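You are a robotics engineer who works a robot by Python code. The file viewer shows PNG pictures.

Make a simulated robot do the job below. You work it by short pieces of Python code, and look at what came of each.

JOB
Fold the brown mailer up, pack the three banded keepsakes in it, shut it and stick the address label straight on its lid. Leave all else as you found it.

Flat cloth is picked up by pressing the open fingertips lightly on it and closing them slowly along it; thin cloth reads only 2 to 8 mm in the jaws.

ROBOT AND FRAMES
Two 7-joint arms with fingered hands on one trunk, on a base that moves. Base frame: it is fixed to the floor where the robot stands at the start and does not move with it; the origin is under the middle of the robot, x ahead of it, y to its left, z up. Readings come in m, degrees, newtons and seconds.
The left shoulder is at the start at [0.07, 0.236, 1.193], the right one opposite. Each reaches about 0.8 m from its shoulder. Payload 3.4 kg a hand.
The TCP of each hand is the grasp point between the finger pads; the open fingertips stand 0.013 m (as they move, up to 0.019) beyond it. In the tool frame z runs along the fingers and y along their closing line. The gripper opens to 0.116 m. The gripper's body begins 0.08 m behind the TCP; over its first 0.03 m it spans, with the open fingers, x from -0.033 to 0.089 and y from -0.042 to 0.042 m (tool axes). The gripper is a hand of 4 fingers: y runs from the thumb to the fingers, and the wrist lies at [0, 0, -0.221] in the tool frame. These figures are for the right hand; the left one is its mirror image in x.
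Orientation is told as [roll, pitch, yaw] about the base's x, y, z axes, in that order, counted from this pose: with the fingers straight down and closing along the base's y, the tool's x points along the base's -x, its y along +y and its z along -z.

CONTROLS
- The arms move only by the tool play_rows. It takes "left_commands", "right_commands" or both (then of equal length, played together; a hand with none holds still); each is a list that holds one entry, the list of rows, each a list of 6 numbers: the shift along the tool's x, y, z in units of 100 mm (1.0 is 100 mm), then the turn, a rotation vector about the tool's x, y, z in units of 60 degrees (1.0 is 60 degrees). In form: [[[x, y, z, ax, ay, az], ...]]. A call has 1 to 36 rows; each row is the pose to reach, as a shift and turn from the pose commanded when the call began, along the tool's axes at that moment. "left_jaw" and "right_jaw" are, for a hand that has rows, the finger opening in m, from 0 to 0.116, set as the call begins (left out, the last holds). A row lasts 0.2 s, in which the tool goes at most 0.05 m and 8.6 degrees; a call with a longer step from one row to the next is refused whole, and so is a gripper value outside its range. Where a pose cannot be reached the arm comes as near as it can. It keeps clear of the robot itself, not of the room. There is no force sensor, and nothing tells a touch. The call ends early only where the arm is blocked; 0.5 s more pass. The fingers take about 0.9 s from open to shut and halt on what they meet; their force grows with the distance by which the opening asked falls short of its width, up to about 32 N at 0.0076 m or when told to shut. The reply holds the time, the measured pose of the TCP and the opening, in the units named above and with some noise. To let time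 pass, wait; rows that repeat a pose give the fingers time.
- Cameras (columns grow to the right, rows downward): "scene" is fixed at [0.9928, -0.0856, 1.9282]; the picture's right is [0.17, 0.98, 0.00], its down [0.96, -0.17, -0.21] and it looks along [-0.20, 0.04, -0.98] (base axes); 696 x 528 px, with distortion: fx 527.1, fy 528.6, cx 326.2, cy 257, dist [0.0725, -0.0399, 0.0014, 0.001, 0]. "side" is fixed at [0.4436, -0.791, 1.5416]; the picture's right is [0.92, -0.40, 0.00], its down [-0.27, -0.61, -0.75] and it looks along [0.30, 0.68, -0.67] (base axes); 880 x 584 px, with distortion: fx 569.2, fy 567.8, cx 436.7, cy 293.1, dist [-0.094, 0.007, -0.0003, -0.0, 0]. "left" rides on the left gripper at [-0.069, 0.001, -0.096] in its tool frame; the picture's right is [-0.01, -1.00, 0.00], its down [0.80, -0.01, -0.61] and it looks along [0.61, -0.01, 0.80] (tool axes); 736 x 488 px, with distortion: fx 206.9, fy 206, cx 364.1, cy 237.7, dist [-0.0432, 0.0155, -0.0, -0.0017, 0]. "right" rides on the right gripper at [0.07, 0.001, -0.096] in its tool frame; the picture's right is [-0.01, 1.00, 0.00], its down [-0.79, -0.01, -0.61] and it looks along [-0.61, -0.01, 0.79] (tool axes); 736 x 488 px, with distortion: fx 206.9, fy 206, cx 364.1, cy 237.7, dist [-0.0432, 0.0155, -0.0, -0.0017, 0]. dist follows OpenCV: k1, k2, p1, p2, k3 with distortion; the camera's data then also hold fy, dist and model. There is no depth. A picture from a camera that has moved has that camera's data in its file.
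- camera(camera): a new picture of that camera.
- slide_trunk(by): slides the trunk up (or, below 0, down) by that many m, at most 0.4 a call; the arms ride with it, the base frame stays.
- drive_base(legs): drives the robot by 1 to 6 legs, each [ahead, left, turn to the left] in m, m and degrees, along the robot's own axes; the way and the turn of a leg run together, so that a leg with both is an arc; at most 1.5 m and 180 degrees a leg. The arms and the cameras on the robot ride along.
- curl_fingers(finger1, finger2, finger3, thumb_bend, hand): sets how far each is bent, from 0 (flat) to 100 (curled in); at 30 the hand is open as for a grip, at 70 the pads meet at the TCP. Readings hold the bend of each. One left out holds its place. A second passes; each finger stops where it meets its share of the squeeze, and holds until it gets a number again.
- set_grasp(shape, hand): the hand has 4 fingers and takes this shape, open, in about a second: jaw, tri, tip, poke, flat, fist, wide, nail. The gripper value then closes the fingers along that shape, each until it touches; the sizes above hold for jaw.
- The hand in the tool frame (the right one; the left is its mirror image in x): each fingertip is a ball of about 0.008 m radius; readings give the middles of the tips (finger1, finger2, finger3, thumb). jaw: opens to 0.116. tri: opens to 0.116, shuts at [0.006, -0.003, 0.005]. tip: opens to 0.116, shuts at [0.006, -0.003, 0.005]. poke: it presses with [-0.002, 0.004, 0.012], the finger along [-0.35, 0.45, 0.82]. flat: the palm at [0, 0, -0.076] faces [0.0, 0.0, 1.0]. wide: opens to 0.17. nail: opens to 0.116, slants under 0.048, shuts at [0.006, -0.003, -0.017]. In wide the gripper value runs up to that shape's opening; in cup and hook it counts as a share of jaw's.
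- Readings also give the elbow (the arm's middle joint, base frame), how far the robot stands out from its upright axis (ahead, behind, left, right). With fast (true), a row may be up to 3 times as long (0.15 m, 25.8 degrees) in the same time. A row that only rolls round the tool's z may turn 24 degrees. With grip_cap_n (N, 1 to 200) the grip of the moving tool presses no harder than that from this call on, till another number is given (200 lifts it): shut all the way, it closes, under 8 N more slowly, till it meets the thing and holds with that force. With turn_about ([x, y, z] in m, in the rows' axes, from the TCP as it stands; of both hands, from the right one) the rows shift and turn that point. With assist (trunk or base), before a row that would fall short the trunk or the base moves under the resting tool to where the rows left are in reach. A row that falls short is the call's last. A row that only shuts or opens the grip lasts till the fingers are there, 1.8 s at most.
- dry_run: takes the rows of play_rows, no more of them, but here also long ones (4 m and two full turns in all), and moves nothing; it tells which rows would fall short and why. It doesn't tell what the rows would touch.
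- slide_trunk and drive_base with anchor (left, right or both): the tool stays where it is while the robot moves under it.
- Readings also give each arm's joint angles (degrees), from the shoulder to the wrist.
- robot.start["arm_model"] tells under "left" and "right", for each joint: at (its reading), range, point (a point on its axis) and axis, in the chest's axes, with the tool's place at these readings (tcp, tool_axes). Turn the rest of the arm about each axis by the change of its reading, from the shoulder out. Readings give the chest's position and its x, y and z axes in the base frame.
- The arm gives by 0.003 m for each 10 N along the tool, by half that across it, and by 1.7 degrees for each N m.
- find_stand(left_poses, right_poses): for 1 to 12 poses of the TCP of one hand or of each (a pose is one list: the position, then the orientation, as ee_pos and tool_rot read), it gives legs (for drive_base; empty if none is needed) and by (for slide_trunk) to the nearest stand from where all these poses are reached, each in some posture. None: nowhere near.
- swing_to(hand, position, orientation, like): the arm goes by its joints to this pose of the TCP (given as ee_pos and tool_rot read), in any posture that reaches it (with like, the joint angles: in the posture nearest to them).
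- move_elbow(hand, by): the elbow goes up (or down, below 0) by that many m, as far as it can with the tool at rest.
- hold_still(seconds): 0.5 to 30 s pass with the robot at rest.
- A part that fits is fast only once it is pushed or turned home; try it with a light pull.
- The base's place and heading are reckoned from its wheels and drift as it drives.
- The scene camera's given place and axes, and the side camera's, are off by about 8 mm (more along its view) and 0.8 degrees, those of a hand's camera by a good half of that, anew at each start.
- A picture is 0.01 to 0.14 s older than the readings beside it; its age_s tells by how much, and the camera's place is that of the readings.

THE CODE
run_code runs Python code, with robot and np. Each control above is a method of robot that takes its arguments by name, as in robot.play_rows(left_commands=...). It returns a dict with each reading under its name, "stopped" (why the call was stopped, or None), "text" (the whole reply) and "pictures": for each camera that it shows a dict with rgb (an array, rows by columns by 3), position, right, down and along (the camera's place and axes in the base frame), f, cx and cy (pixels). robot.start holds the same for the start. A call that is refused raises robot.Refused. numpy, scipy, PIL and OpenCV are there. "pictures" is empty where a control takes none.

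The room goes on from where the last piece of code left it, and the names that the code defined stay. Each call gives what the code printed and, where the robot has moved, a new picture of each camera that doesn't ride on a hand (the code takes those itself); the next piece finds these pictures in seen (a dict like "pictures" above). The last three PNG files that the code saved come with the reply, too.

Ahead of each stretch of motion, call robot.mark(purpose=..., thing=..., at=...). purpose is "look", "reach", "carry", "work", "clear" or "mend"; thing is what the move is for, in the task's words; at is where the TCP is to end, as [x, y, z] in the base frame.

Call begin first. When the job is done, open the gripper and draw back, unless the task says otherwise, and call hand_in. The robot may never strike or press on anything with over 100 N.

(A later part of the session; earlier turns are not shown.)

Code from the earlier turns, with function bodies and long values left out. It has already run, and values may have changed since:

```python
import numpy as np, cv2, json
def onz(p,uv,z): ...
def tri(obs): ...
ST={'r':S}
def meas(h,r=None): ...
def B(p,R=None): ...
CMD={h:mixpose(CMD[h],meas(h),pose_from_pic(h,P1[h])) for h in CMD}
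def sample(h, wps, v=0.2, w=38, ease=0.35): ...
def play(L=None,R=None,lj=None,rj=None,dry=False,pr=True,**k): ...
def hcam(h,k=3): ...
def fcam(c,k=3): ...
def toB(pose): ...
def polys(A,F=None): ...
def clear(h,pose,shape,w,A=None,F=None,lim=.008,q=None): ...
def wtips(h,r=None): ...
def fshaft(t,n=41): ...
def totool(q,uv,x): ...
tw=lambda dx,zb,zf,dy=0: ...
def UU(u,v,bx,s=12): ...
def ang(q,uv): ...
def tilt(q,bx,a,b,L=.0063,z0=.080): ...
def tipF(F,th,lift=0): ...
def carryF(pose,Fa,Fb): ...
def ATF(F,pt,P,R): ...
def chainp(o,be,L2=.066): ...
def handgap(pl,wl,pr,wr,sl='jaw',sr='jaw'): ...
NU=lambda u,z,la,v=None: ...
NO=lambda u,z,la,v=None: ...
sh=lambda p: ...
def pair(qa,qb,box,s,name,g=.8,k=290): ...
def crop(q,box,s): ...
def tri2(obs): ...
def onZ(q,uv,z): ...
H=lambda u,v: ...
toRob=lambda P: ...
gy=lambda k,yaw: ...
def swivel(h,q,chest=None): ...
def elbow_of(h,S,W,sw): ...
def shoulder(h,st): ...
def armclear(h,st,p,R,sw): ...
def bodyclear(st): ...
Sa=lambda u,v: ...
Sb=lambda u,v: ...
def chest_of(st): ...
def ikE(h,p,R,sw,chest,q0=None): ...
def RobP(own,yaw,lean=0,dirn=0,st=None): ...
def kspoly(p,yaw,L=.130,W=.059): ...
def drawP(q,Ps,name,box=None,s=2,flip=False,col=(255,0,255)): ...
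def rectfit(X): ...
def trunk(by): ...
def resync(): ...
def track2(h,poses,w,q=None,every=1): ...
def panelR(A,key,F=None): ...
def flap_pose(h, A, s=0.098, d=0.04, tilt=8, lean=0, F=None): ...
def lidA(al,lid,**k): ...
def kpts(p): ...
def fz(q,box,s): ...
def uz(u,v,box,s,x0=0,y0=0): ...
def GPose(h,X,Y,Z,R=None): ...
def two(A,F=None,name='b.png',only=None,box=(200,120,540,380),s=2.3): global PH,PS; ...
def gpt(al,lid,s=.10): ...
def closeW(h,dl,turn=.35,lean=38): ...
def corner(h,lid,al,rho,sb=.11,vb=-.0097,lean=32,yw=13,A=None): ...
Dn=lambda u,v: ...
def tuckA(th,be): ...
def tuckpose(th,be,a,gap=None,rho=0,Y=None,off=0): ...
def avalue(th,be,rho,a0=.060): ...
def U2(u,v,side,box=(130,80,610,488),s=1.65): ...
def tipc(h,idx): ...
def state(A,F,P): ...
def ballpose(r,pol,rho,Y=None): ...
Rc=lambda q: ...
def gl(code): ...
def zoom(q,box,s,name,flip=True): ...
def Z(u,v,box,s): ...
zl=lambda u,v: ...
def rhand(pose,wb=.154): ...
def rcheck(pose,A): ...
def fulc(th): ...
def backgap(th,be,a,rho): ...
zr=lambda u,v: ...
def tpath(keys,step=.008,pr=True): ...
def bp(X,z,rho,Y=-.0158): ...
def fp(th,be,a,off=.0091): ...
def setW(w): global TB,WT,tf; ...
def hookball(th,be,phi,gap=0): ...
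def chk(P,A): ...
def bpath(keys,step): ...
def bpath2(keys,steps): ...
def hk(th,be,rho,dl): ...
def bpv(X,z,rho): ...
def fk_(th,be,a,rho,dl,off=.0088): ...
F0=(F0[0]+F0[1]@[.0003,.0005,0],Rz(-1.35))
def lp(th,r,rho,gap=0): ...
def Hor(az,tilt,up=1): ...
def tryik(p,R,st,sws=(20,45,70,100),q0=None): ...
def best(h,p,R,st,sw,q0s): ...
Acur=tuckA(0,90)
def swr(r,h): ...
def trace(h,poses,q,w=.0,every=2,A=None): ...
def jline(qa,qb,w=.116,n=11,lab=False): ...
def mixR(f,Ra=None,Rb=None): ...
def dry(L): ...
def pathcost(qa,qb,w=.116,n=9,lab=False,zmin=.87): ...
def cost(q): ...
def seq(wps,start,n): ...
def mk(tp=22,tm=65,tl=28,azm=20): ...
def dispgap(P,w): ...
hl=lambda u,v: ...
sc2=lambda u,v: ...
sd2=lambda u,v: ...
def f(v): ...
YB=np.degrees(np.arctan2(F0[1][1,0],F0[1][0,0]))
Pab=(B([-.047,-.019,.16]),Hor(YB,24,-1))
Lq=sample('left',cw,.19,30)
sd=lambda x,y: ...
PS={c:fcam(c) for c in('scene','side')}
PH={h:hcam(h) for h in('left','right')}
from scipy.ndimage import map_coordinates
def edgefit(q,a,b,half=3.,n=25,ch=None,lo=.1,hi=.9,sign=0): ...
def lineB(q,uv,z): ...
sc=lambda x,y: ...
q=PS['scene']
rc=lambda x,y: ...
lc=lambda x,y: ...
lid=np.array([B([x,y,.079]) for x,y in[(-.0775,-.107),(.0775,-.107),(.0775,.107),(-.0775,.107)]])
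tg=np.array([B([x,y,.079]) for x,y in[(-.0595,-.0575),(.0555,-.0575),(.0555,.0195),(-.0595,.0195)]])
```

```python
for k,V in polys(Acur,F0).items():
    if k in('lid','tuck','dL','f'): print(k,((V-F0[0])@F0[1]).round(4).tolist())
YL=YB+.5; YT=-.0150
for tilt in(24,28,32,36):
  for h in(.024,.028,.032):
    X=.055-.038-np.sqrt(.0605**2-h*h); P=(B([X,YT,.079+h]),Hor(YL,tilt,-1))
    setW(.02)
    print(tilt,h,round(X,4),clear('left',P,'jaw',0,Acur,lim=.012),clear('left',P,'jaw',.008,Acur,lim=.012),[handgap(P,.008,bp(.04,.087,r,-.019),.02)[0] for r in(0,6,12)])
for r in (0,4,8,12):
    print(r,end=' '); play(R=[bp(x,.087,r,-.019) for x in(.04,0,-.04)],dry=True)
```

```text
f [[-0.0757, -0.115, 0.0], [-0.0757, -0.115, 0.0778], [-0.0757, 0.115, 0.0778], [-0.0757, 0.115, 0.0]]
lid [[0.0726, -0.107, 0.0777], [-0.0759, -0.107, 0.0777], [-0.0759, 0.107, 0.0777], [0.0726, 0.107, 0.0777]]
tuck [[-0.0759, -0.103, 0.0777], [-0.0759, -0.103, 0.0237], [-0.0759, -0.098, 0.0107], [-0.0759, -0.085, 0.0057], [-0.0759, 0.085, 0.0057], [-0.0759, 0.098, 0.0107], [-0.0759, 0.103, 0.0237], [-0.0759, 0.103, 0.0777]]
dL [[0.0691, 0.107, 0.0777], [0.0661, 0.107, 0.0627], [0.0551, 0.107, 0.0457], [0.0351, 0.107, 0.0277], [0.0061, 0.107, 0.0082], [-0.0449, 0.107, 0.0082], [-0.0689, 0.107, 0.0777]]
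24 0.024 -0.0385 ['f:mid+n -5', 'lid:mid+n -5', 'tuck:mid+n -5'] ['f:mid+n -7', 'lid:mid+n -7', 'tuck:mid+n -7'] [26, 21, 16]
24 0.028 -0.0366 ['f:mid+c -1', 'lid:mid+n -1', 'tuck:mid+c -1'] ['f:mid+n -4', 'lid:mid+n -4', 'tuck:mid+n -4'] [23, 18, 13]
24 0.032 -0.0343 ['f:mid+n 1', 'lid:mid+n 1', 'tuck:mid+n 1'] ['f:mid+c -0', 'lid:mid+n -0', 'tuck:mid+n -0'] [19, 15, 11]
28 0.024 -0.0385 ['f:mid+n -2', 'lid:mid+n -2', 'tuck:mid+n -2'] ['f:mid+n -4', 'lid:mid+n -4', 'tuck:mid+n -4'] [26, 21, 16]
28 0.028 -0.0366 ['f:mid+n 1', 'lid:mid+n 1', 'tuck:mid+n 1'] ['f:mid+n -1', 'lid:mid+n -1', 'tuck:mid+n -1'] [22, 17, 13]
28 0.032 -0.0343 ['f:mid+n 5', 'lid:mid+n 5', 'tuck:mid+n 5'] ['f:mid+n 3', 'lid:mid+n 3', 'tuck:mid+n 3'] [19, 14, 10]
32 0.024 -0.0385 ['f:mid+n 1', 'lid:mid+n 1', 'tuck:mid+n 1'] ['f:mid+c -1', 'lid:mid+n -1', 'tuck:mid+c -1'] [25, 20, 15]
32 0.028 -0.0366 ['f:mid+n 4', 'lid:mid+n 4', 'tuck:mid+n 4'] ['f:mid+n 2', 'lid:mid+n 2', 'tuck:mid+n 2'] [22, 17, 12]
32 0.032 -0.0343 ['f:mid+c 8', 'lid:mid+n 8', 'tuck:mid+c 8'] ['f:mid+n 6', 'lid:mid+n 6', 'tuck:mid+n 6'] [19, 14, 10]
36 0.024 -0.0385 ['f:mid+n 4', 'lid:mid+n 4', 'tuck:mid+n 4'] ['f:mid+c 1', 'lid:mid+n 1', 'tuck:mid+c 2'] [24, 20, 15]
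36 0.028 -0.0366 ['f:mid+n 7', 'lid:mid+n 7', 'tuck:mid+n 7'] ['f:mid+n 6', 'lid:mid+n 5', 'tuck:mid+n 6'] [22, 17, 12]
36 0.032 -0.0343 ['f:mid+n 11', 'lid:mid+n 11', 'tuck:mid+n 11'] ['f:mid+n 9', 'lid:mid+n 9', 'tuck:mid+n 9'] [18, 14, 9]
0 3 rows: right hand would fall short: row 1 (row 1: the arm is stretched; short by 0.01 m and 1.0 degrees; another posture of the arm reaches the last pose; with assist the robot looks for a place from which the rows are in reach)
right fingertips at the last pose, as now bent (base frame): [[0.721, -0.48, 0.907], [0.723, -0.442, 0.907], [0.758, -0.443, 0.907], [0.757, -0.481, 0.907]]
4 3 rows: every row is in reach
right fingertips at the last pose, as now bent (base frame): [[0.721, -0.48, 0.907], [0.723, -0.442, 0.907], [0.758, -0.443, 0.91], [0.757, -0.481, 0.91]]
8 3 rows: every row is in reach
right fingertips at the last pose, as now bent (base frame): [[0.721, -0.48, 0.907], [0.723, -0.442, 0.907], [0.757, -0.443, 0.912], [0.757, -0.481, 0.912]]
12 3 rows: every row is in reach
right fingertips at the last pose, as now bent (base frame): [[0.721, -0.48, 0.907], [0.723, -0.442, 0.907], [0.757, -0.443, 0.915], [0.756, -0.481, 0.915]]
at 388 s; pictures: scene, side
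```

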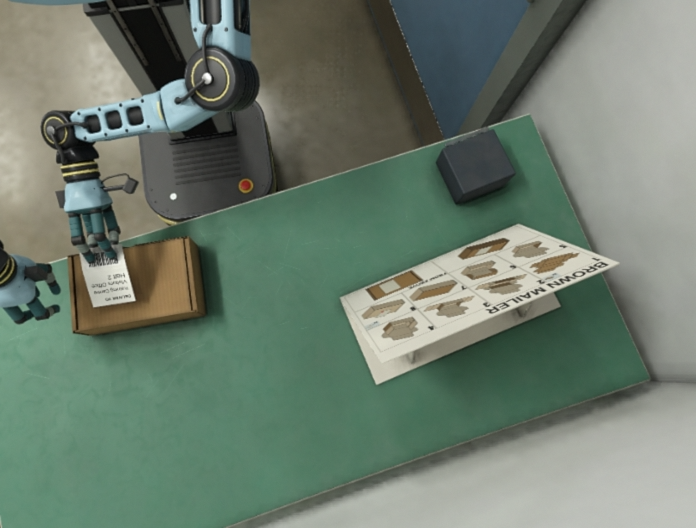

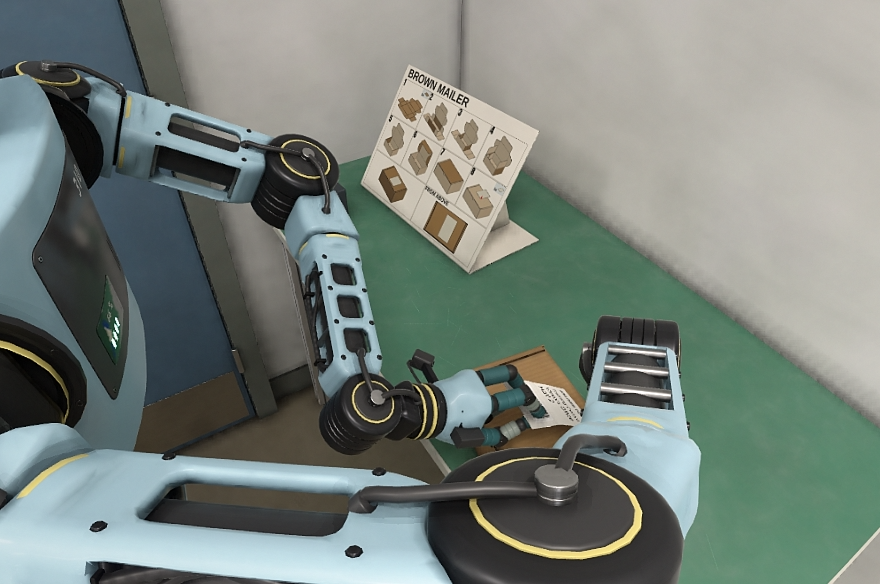

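```python
eL=np.array([.0018,-.0007,.0007])
LP=lambda X,z,t,Y=-.0157:(B(np.array([X,Y,z])-eL),Hor(YL,t,-1))
lw=[LP(-.0312,.136,24.5)+(.05,),LP(-.030,.1255,25)+(.03,),LP(-.0322,.117,28.5)+(.025,),LP(-.0352,.1092,32)+(.025,)]
Lq=sample('left',lw,.05,20)
setW(.02); YR=-.0175
rw=[bp(.030,.132,9,-.075),bp(.038,.108,8,YR)]
Rq=sample('right',rw,.07,20)
n=max(len(Lq),len(Rq)); print(len(Lq),len(Rq))
Lx=Lq+[Lq[-1]]*(n-len(Lq)); Rx_=Rq+[Rq[-1]]*(n-len(Rq))
for a,b in zip(Lx,Rx_): print(toB(a)[0].round(4),toB(b)[0].round(4),handgap(a,0,b,.02),clear('left',a,'jaw',0,Acur))
play(L=Lq,R=Rq,dry=True)
```

```text
10 12
[-0.0451 -0.0184  0.158 ] [ 0.0171 -0.1322  0.145 ] (55, np.str_('mid-n'), np.str_('prox+n')) []
[-0.0401 -0.0168  0.1518] [ 0.0231 -0.1238  0.1448] (48, np.str_('mid-n'), np.str_('prox+n')) []
[-0.0354 -0.0154  0.1432] [ 0.0303 -0.1129  0.1441] (40, np.str_('mid-n'), np.str_('mid+n')) []
[-0.0328 -0.015   0.1344] [ 0.0367 -0.1016  0.1431] (33, np.str_('mid-n'), np.str_('mid+n')) []
[-0.032  -0.015   0.1285] [ 0.0422 -0.0898  0.1418] (27, np.str_('mid-n'), np.str_('mid+n')) []
[-0.0319 -0.015   0.123 ] [ 0.0464 -0.0775  0.1401] (22, np.str_('mid-n'), np.str_('mid+n')) []
[-0.0333 -0.015   0.1183] [ 0.0493 -0.065   0.1376] (21, np.str_('mid-n'), np.str_('mid+n')) []
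[-0.0349 -0.015   0.1136] [ 0.0518 -0.0529  0.1335] (22, np.str_('mid-n'), np.str_('mid+n')) []
[-0.0364 -0.015   0.1098] [ 0.0537 -0.0411  0.1282] (25, np.str_('mid-n'), np.str_('mid+n')) ['f:mid+n 7', 'lid:mid+n 7', 'tuck:mid+n 7']
[-0.037  -0.015   0.1085] [ 0.0549 -0.0296  0.1223] (26, np.str_('mid-n'), np.str_('mid+c')) ['f:mid+n 6', 'lid:mid+n 6', 'tuck:mid+n 6']
[-0.037  -0.015   0.1085] [ 0.0552 -0.0205  0.1172] (23, np.str_('mid-n'), np.str_('mid+c')) ['f:mid+n 6', 'lid:mid+n 6', 'tuck:mid+n 6']
[-0.037  -0.015   0.1085] [ 0.0551 -0.0175  0.1155] (23, np.str_('mid-n'), np.str_('mid+c')) ['f:mid+n 6', 'lid:mid+n 6', 'tuck:mid+n 6']
12 rows: every row is in reach
left fingertips at the last pose, as now bent (base frame): [[0.723, -0.44, 0.927], [0.725, -0.478, 0.928], [0.729, -0.478, 0.937], [0.729, -0.441, 0.937]]
right fingertips at the last pose, as now bent (base frame): [[0.799, -0.48, 0.928], [0.801, -0.442, 0.928], [0.835, -0.443, 0.933], [0.835, -0.481, 0.933]]
at 388 s; pictures: scene, side
```

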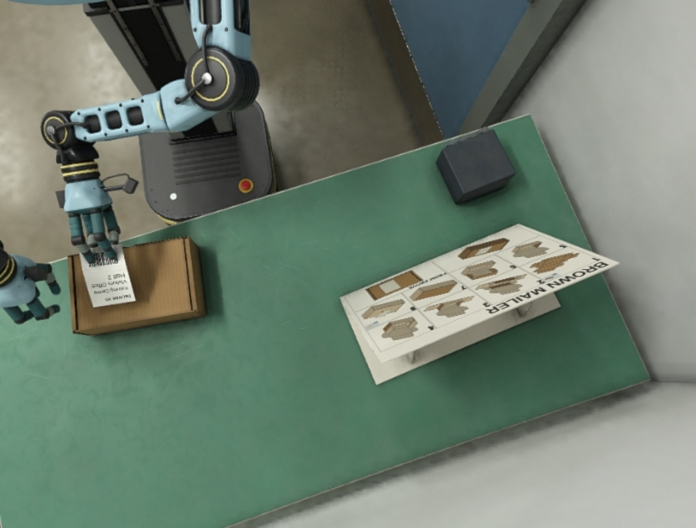

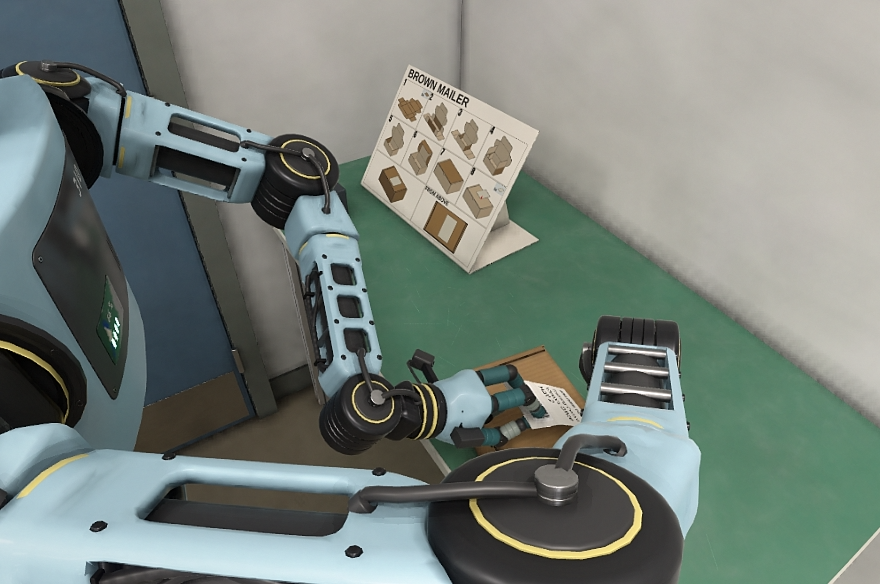

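```python
robot.mark(purpose='carry',thing='address label',at=[float(x) for x in Lq[-1][0]])
play(L=Lq,R=Rq)
def look3():
    global PS,PH,q
    PS={c:fcam(c) for c in('scene','side')}; PH={h:hcam(h) for h in('left','right')}; q=PS['scene']
    drawP(q,[tg],'c.png',(40,210,230,350),7); drawP(PH['right'],[tg],'a.png',(200,120,540,380),4,True); drawP(PH['left'],[tg],'b.png',(180,60,480,330),4)
look3()
```

```text
left B [-0.0366 -0.015   0.1095] err mm [ 0.4 -0.   1. ] rot [0.4 0.4 0.2] open 0.0024 q [  62.   -2. -108.   80.    5.  -81.  -72.]
right B [ 0.0598 -0.0161  0.1118] err mm [ 4.7  1.4 -3.7] rot [-0.2 -0.1  0.2] open 0.0193 q [  84.    5. -114.   46.  -82.   62.   42.]
t 391.9 stopped None
at 392 s; pictures: scene, side, c.png, a.png, b.png
```

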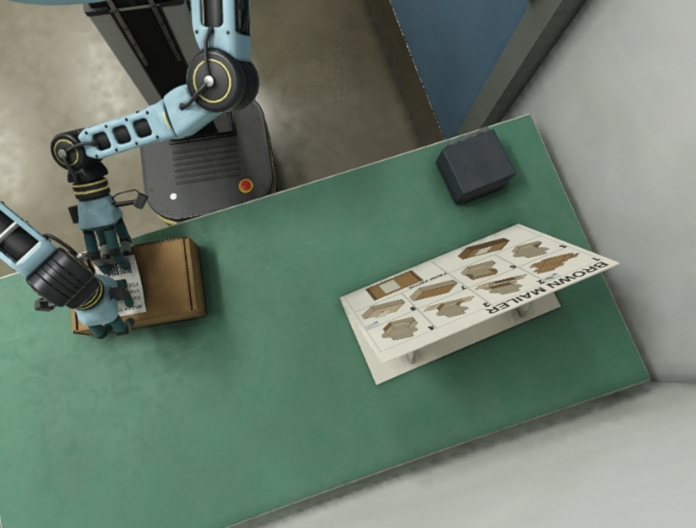

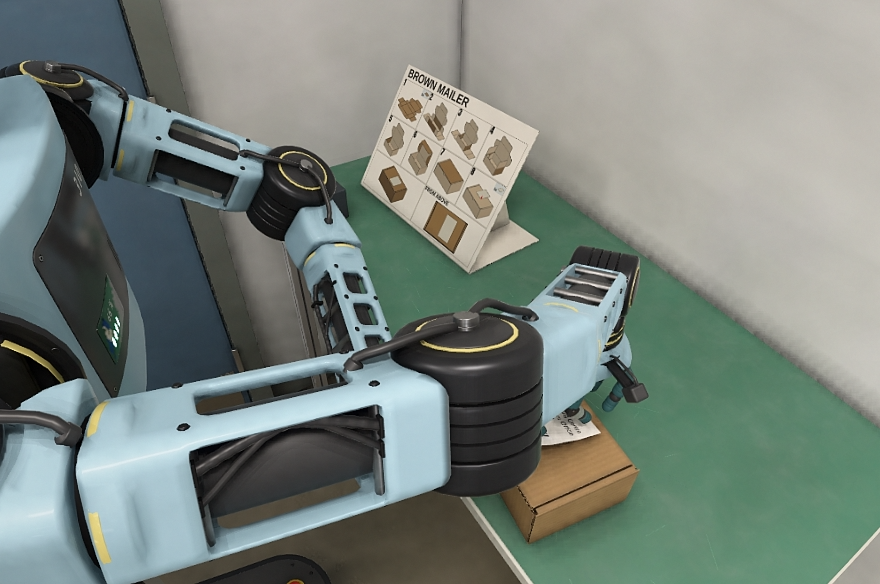

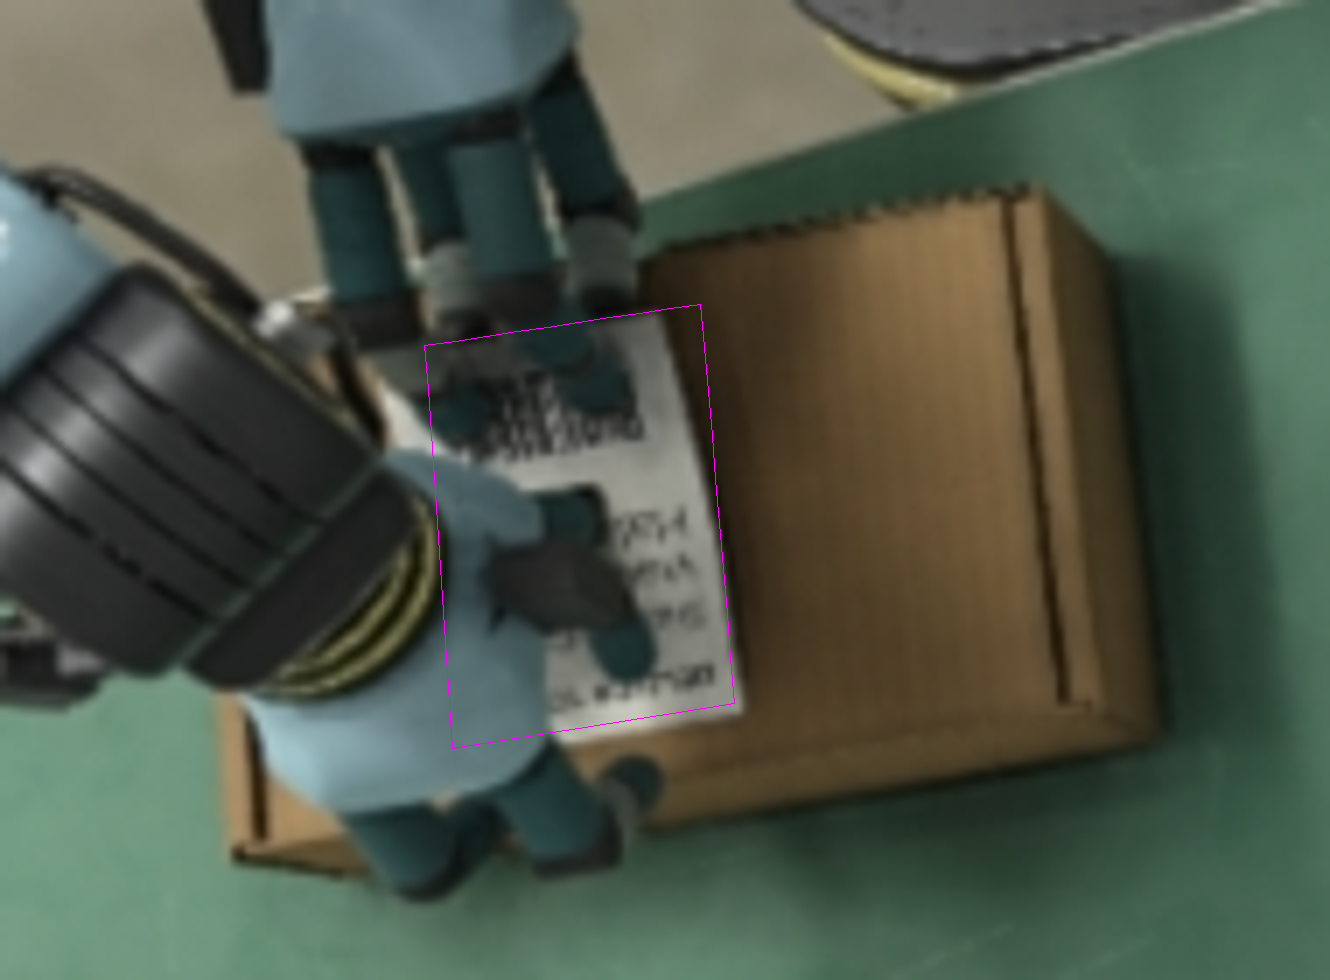

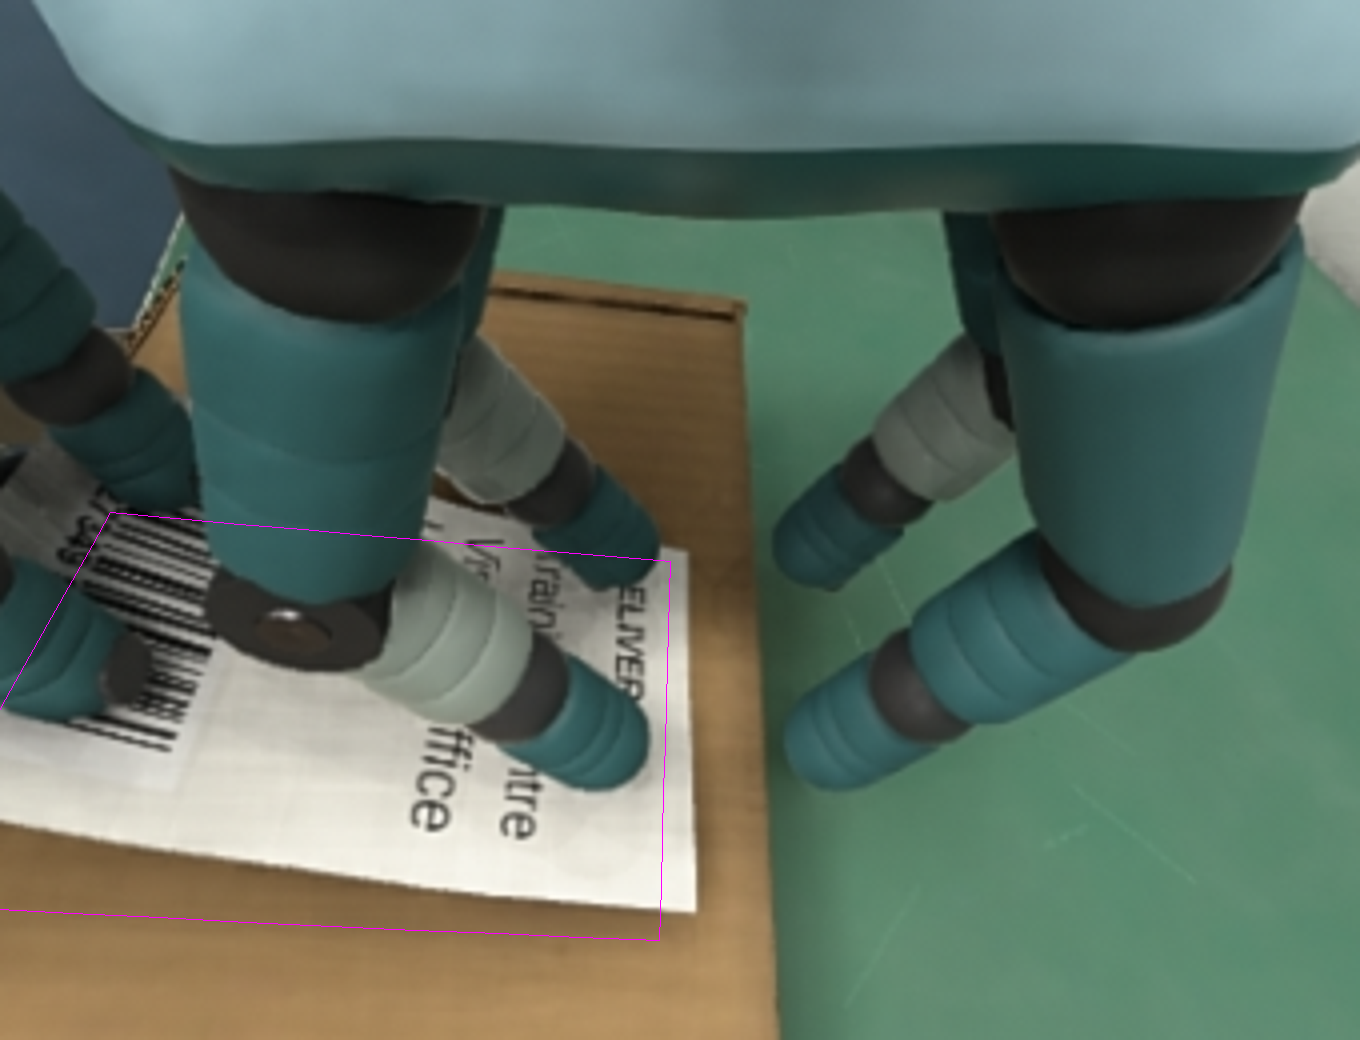

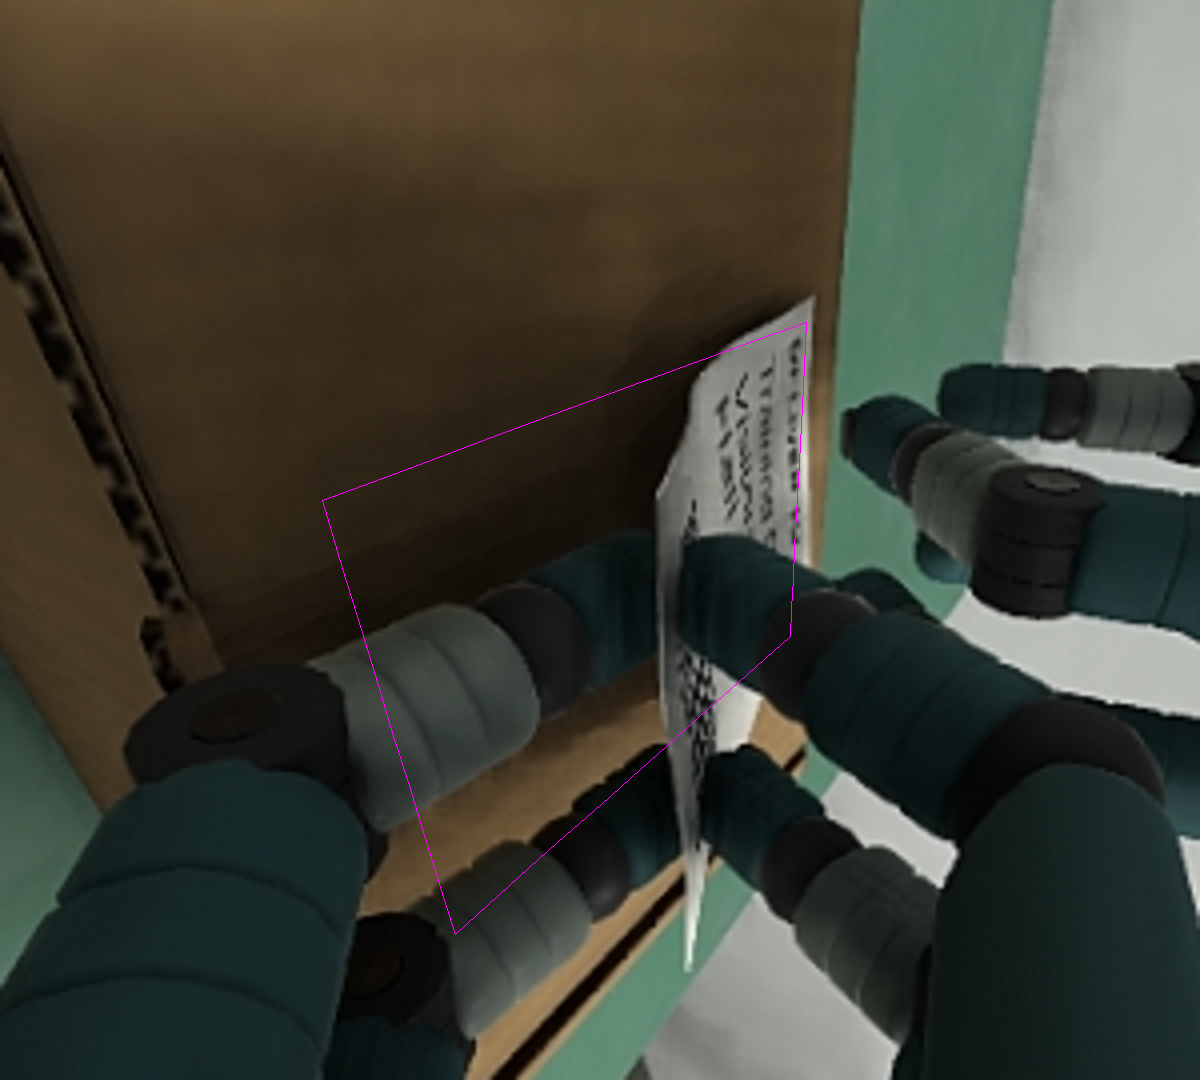

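```python
r4=lambda x,y:np.array([200+(1360-x)/4-.5,120+(1040-y)/4-.5]); s7=lambda x,y:np.array([x/7+39.5,y/7+209.5]); l4=lambda x,y:np.array([x/4+179.5,y/4+59.5])
qr=PH['right']
print('R label far',lineB(qr,edgefit(qr,r4(687,552),r4(696,910)),.079)); print('R lid back',lineB(qr,edgefit(qr,r4(746,360),r4(779,1030),ch=[1,-1,0]),.079))
print('R label right side',lineB(qr,edgefit(qr,r4(420,890),r4(690,911)),.079))
print('S label far',lineB(q,edgefit(q,s7(570,741),s7(743,711)),.079)); print('S back',lineB(q,edgefit(q,s7(680,768),s7(1060,712),2.),.079))
print('L far',lineB(PH['left'],edgefit(PH['left'],l4(815,300),l4(810,540)),.079),'L back',lineB(PH['left'],edgefit(PH['left'],l4(861,10),l4(826,540),ch=[1,-1,0]),.079))
for ob in ([(q,s7(744,712)),(qr,r4(687,550)),(PH['left'],l4(816,296))],):
    X,e=tri(ob); print(((X-F0[0])@F0[1]).round(4),e)
print(((onz(qr,[r4(687,550),r4(696,912)],F0[0][2]+.079)-F0[0])@F0[1]).round(4)); print(((wtips('right')-F0[0])@F0[1]).round(4)); print(((wtips('left')-F0[0])@F0[1]).round(4))
```

```text
R label far (array([ 0.0602, -0.019 ,  0.079 ]), np.float64(2.02), np.float64(0.0001))
R lid back (array([ 0.0743, -0.0067,  0.079 ]), np.float64(0.11), np.float64(0.0001))
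R label right side (array([ 0.0383, -0.052 ,  0.079 ]), np.float64(-2.37), np.float64(0.0001))
S label far (array([ 0.0587, -0.0021,  0.079 ]), np.float64(0.99), np.float64(0.0001))
S back (array([0.0722, 0.0554, 0.079 ]), np.float64(3.03), np.float64(0.0011))
L far (array([ 0.0589, -0.0022,  0.079 ]), np.float64(2.43), np.float64(0.0011)) L back (array([0.071 , 0.0248, 0.079 ]), np.float64(-0.35), np.float64(0.0002))
[0.0587 0.0231 0.0795] [0.59, 0.45, 1.54]
[[ 0.0591  0.0232  0.079 ]
 [ 0.0614 -0.0528  0.079 ]]
[[ 0.0422 -0.035   0.1032]
 [ 0.0434  0.0031  0.1049]
 [ 0.0785  0.003   0.1088]
 [ 0.078  -0.0354  0.1098]]
[[-0.0359  0.0037  0.1044]
 [-0.0352 -0.0339  0.1062]
 [-0.0289 -0.0337  0.1136]
 [-0.0308  0.0026  0.1139]]
at 392 s; pictures: none, as the robot has not moved
```

```python
YL2=YL-1.4
Pl=(CMD['left'][0]+F0[1]@np.array([-.002,-.0005,0]),Hor(YL2,32,-1))
Lq=sample('left',[Pl],.02,5)
Rq=sample('right',[bp(.0345,.099,8,-.0185)+(.02,),bp(.0335,.0885,8,-.0195)+(.015,)],.02,20)
print(len(Lq),len(Rq),handgap(Pl,0,Rq[-1],.02))
robot.mark(purpose='work',thing='address label',at=[float(x) for x in Rq[-1][0]])
play(L=Lq,R=Rq)
look3(); print(((wtips('right')-F0[0])@F0[1]).round(4),ST['r']['right_fingertips'])
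```

```text
3 8 (15, np.str_('tip-c'), np.str_('mid+n'))
left B [-0.0384 -0.0155  0.1105] err mm [ 0.6 -0.   2. ] rot [0.4 0.3 0.2] open 0.0024 q [  62.   -1. -109.   81.    4.  -80.  -72.]
right B [ 0.0519 -0.0182  0.0952] err mm [ 1.2  1.3 -0.8] rot [-0.2 -0.1  0.1] open 0.0194 q [  83.    6. -115.   47.  -83.   60.   43.]
t 393.8 stopped None
[[ 0.0351 -0.0379  0.0885]
 [ 0.0354  0.001   0.0883]
 [ 0.0705  0.0009  0.0922]
 [ 0.07   -0.0375  0.0932]] [[0.0196, 0.0176, 0.0043], [-0.0193, 0.0172, 0.0045], [-0.0191, -0.0181, 0.0055], [0.0193, -0.0177, 0.0046]]
at 394 s; pictures: scene, side, c.png, a.png, b.png
```

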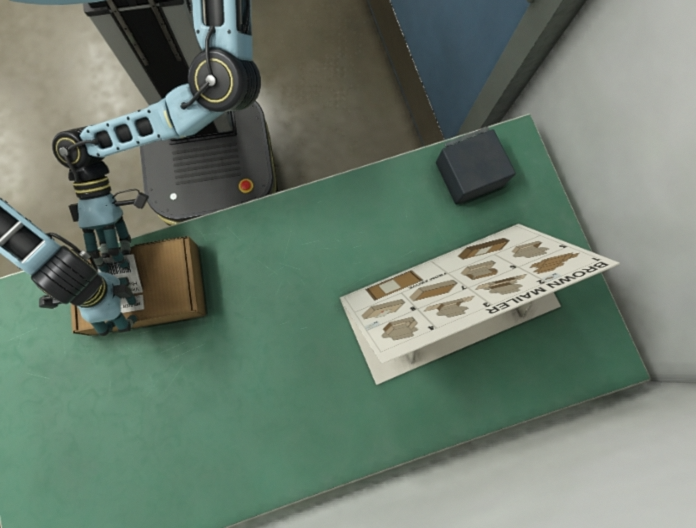

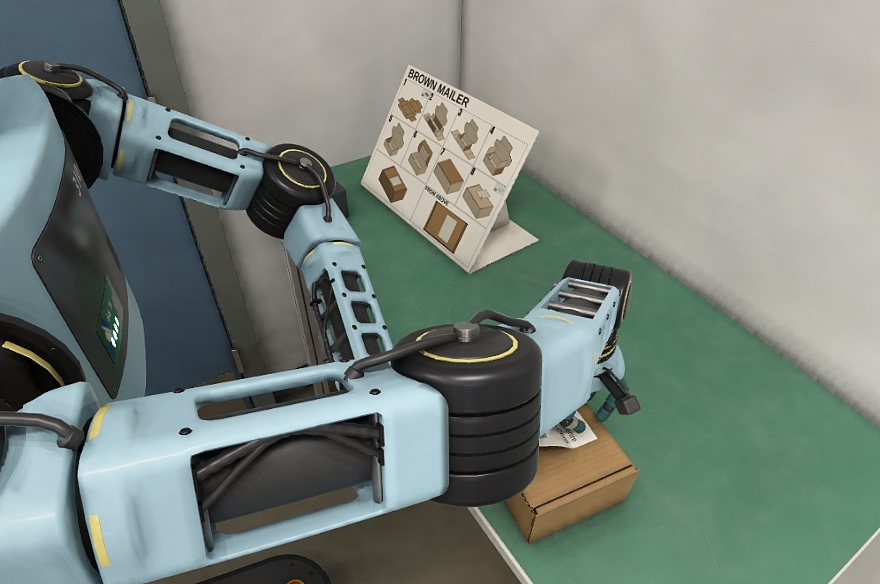

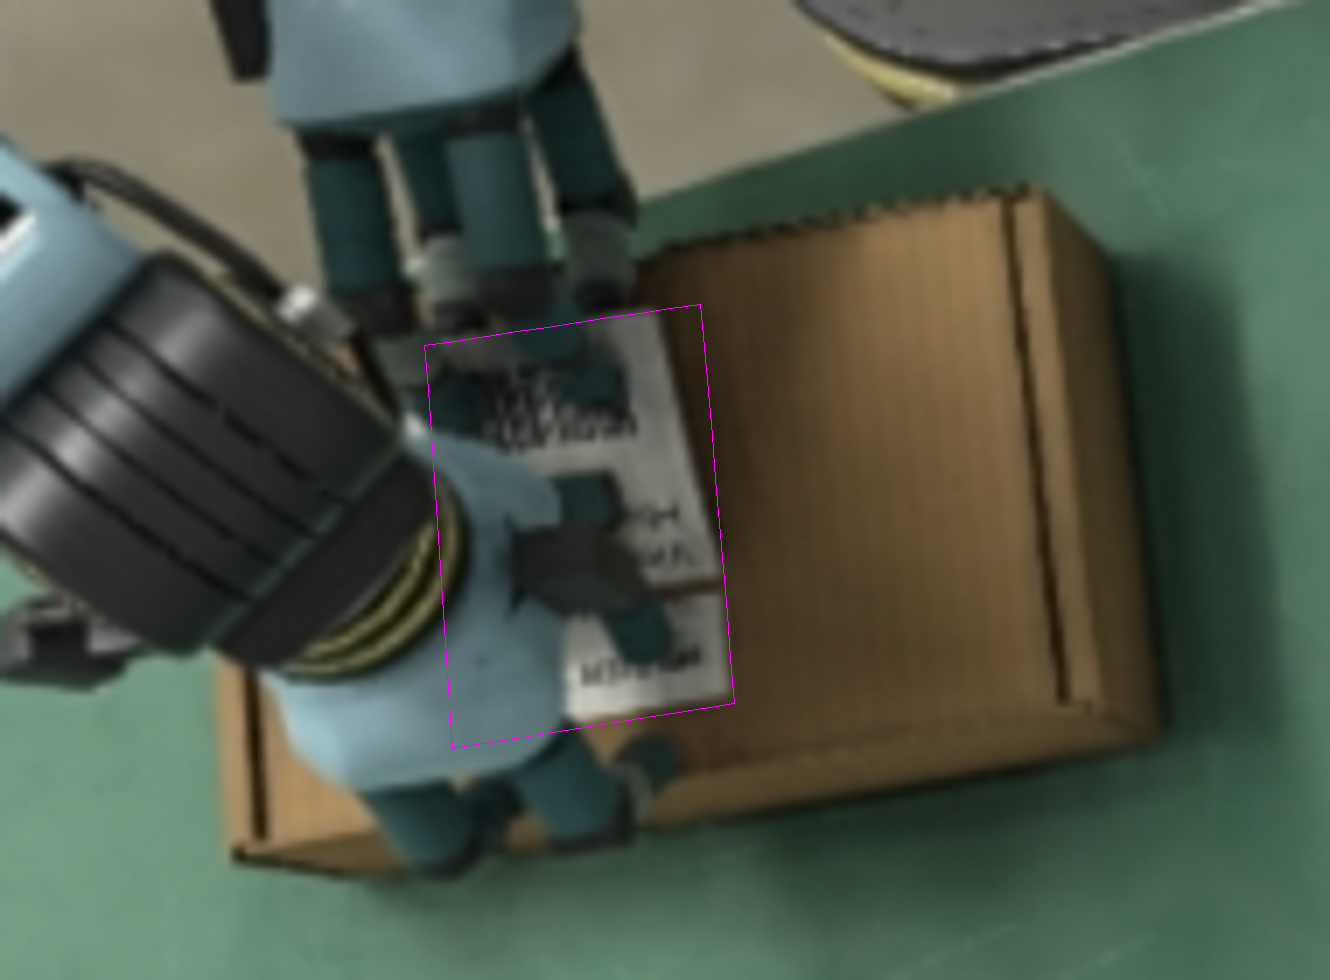

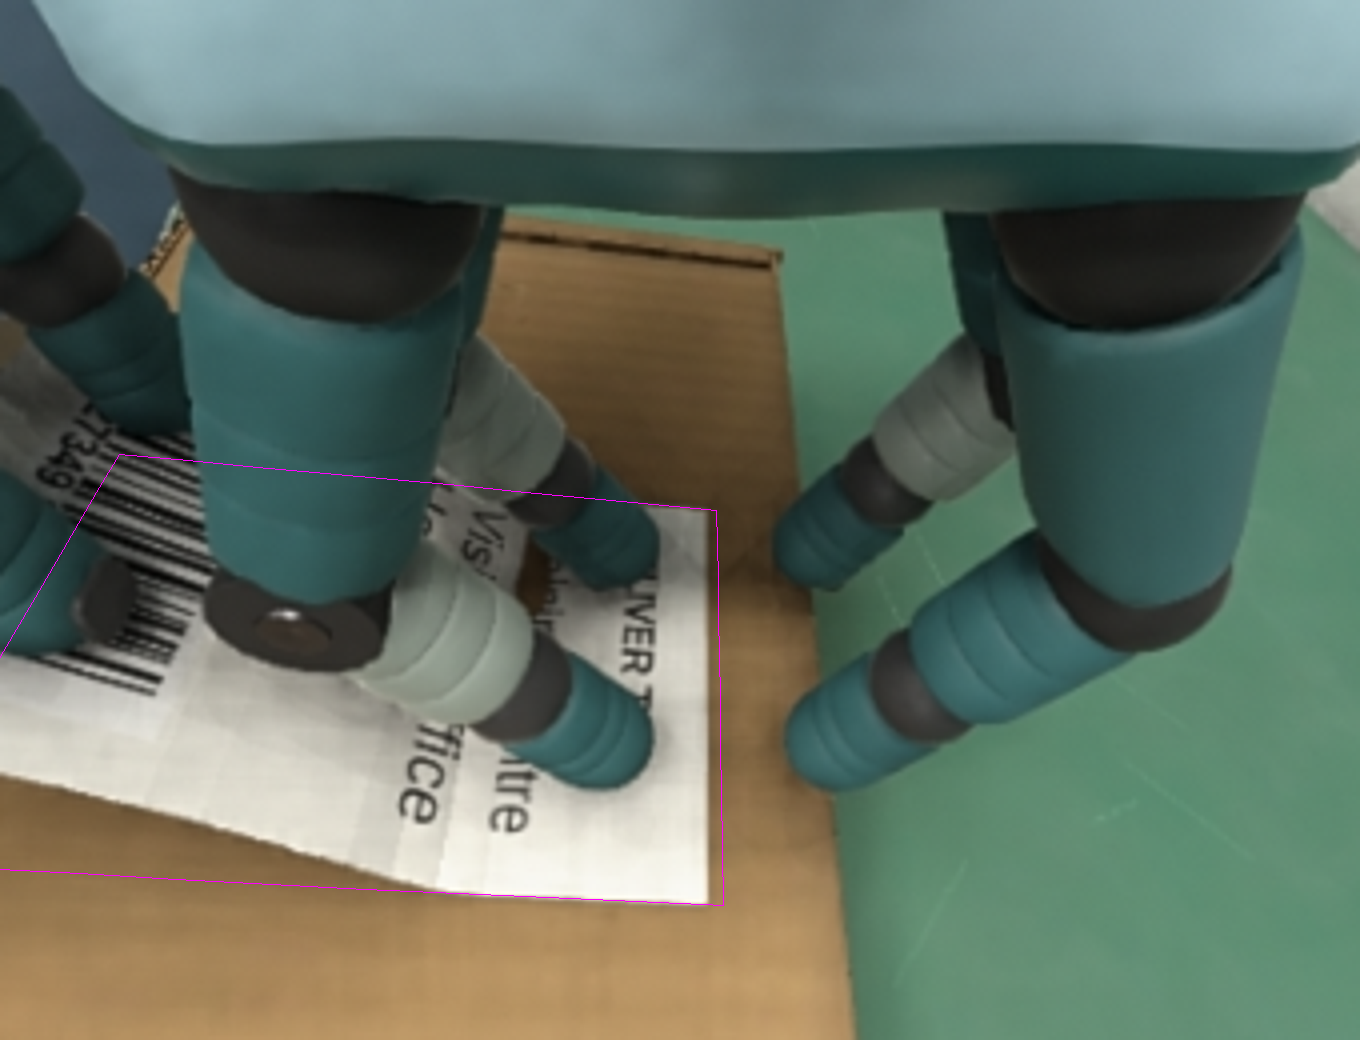

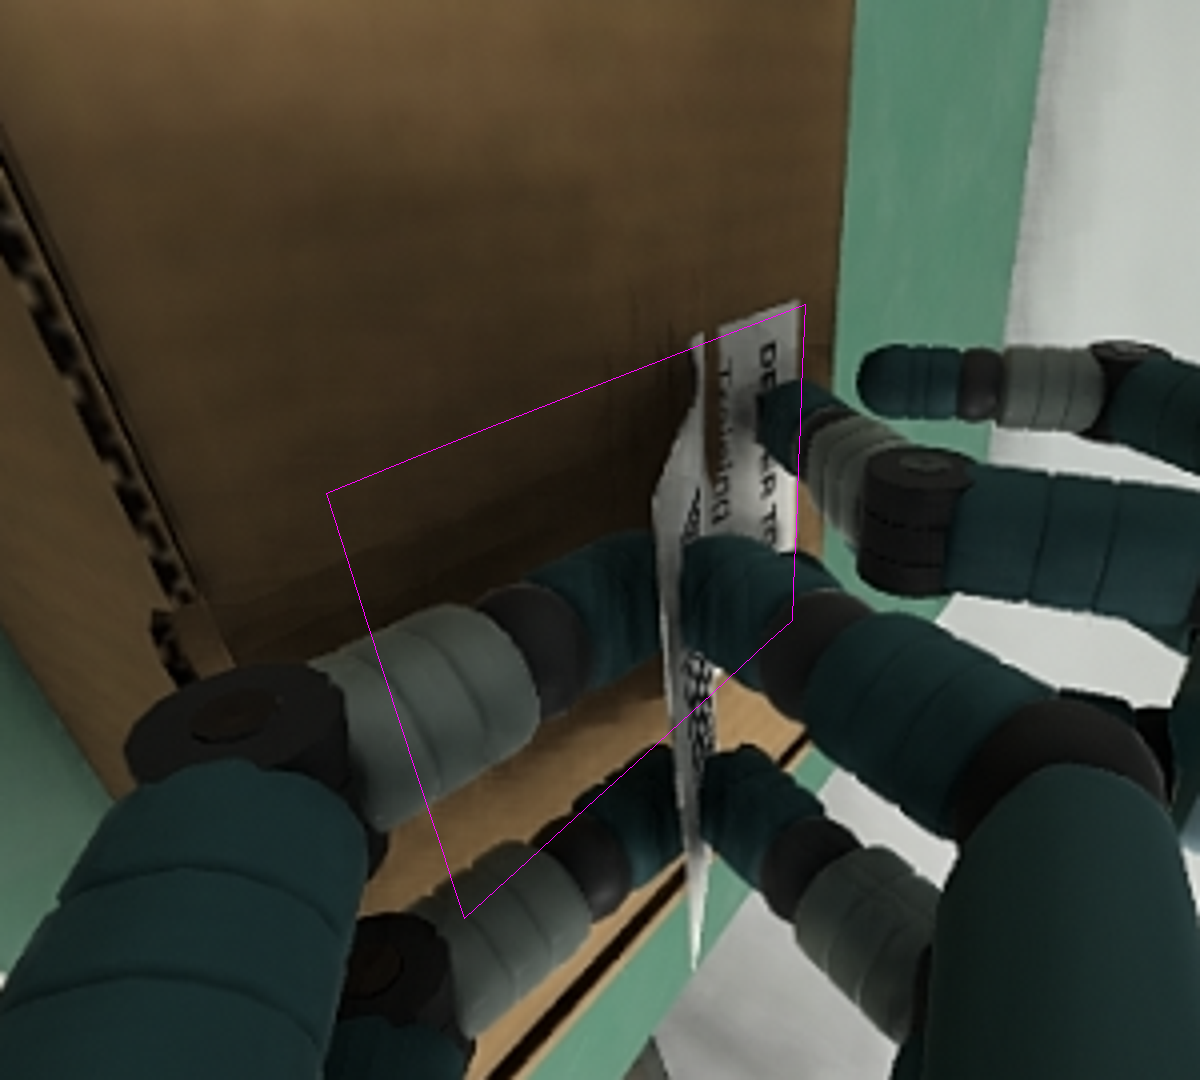

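```python
qr=PH['right']
print('R label far',lineB(qr,edgefit(qr,r4(707,515),r4(709,900)),.079),'back',lineB(qr,edgefit(qr,r4(782,300),r4(797,470),ch=[1,-1,0]),.079),lineB(qr,edgefit(qr,r4(836,820),r4(855,1035),ch=[1,-1,0]),.079),'side',lineB(qr,edgefit(qr,r4(450,893),r4(705,904)),.079))
p0,R0_=CMD['left']; zt=R0_[:,2]
lw=[(p0-zt*.034+[0,0,-.002],R0_,.05),(B([-.115,.01,.16]),Hor(YL2-2,33,-1),.14),(B([-.16,.10,.215]),Hor(-10,36,-1),.16)]
Lq=[CMD['left']]*1+sample('left',lw,.14,30)
for P in Lq: print(toB(P)[0].round(4),clear('left',P,'jaw',.01,Acur),handgap(P,.01,CMD['right'],.02)[0])
play(L=Lq,dry=True)
```

```text
R label far (array([ 0.0533, -0.0238,  0.079 ]), np.float64(-0.16), np.float64(0.0)) back (array([0.0735, 0.0616, 0.079 ]), np.float64(0.15), np.float64(0.0001)) (array([ 0.0737, -0.0598,  0.079 ]), np.float64(0.26), np.float64(0.0001)) side (array([ 0.0342, -0.0575,  0.079 ]), np.float64(0.18), np.float64(0.0001))
[-0.039  -0.0155  0.1085] ['f:mid+n 4', 'lid:mid+n 4', 'tuck:mid+n 4'] 11
[-0.0411 -0.0155  0.1096] ['f:mid+c 5', 'lid:mid+c 5', 'tuck:mid+c 5'] 12
[-0.0475 -0.0156  0.1129] [] 18
[-0.0556 -0.0155  0.1172] [] 26
[-0.0635 -0.0152  0.1218] [] 34
[-0.0773 -0.0134  0.1308] [] 49
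[-0.0969 -0.0044  0.1446] [] 70
[-0.1138  0.0088  0.1588] [] 90
[-0.1297  0.027   0.1748] [] 107
[-0.1431  0.0486  0.1894] [] 118
[-0.1533  0.0728  0.2026] [] 130
[-0.1587  0.093   0.212 ] [] 140
[-0.16   0.1    0.215] [] 144
13 rows: every row is in reach
left fingertips at the last pose, as now bent (base frame): [[0.606, -0.323, 1.035], [0.601, -0.36, 1.036], [0.607, -0.362, 1.044], [0.612, -0.325, 1.043]]
at 394 s; pictures: scene, side
```

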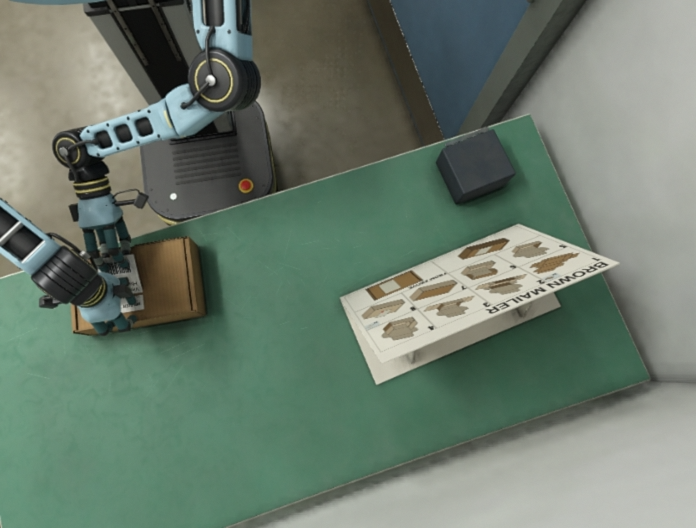

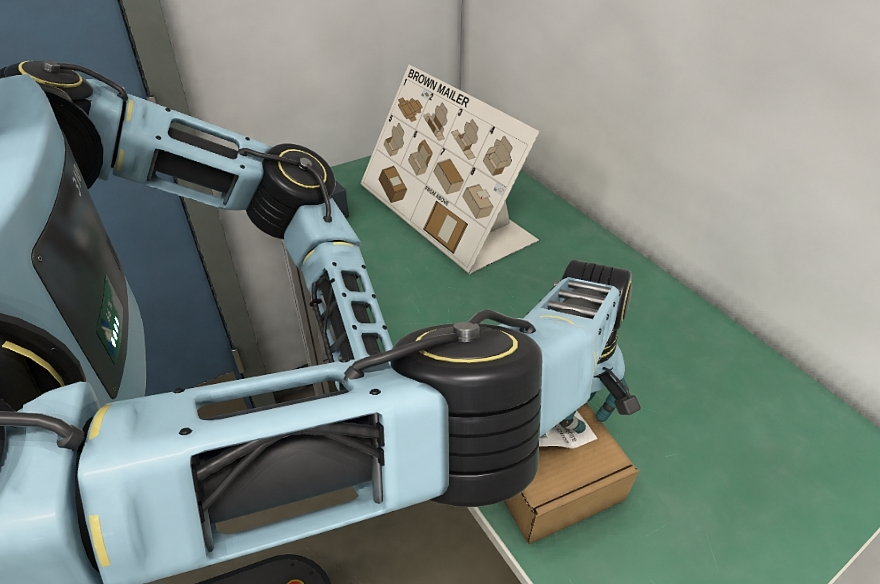

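```python
robot.mark(purpose='clear',thing='address label',at=[float(x) for x in Lq[-1][0]])
play(L=[CMD['left']]+Lq,lj=.011)
look3(); drawP(PH['left'],[tg],'b.png',(100,0,560,330),3)
print(((wtips('right')-F0[0])@F0[1]).round(4),ST['r']['right_fingertips'])
```

```text
left B [-0.1593  0.0989  0.217 ] err mm [ 0.7 -1.1  2. ] rot [0.1 0.1 0.3] open 0.0076 q [  73.   29. -110.  138.    7.  -98.  -75.]
right B [ 0.053  -0.0159  0.0947] err mm [ 2.4  3.6 -1.3] rot [-0.2 -0.1  0.2] open 0.0193 q [  82.    6. -115.   47.  -83.   60.   43.]
t 398.7 stopped None
[[ 0.0359 -0.035   0.0884]
 [ 0.0361  0.0029  0.0873]
 [ 0.0716  0.0032  0.0917]
 [ 0.0712 -0.0352  0.0927]] [[0.019, 0.0179, 0.0039], [-0.0189, 0.0177, 0.0049], [-0.0191, -0.0181, 0.0055], [0.0193, -0.0177, 0.0046]]
at 399 s; pictures: scene, side, c.png, a.png, b.png
```

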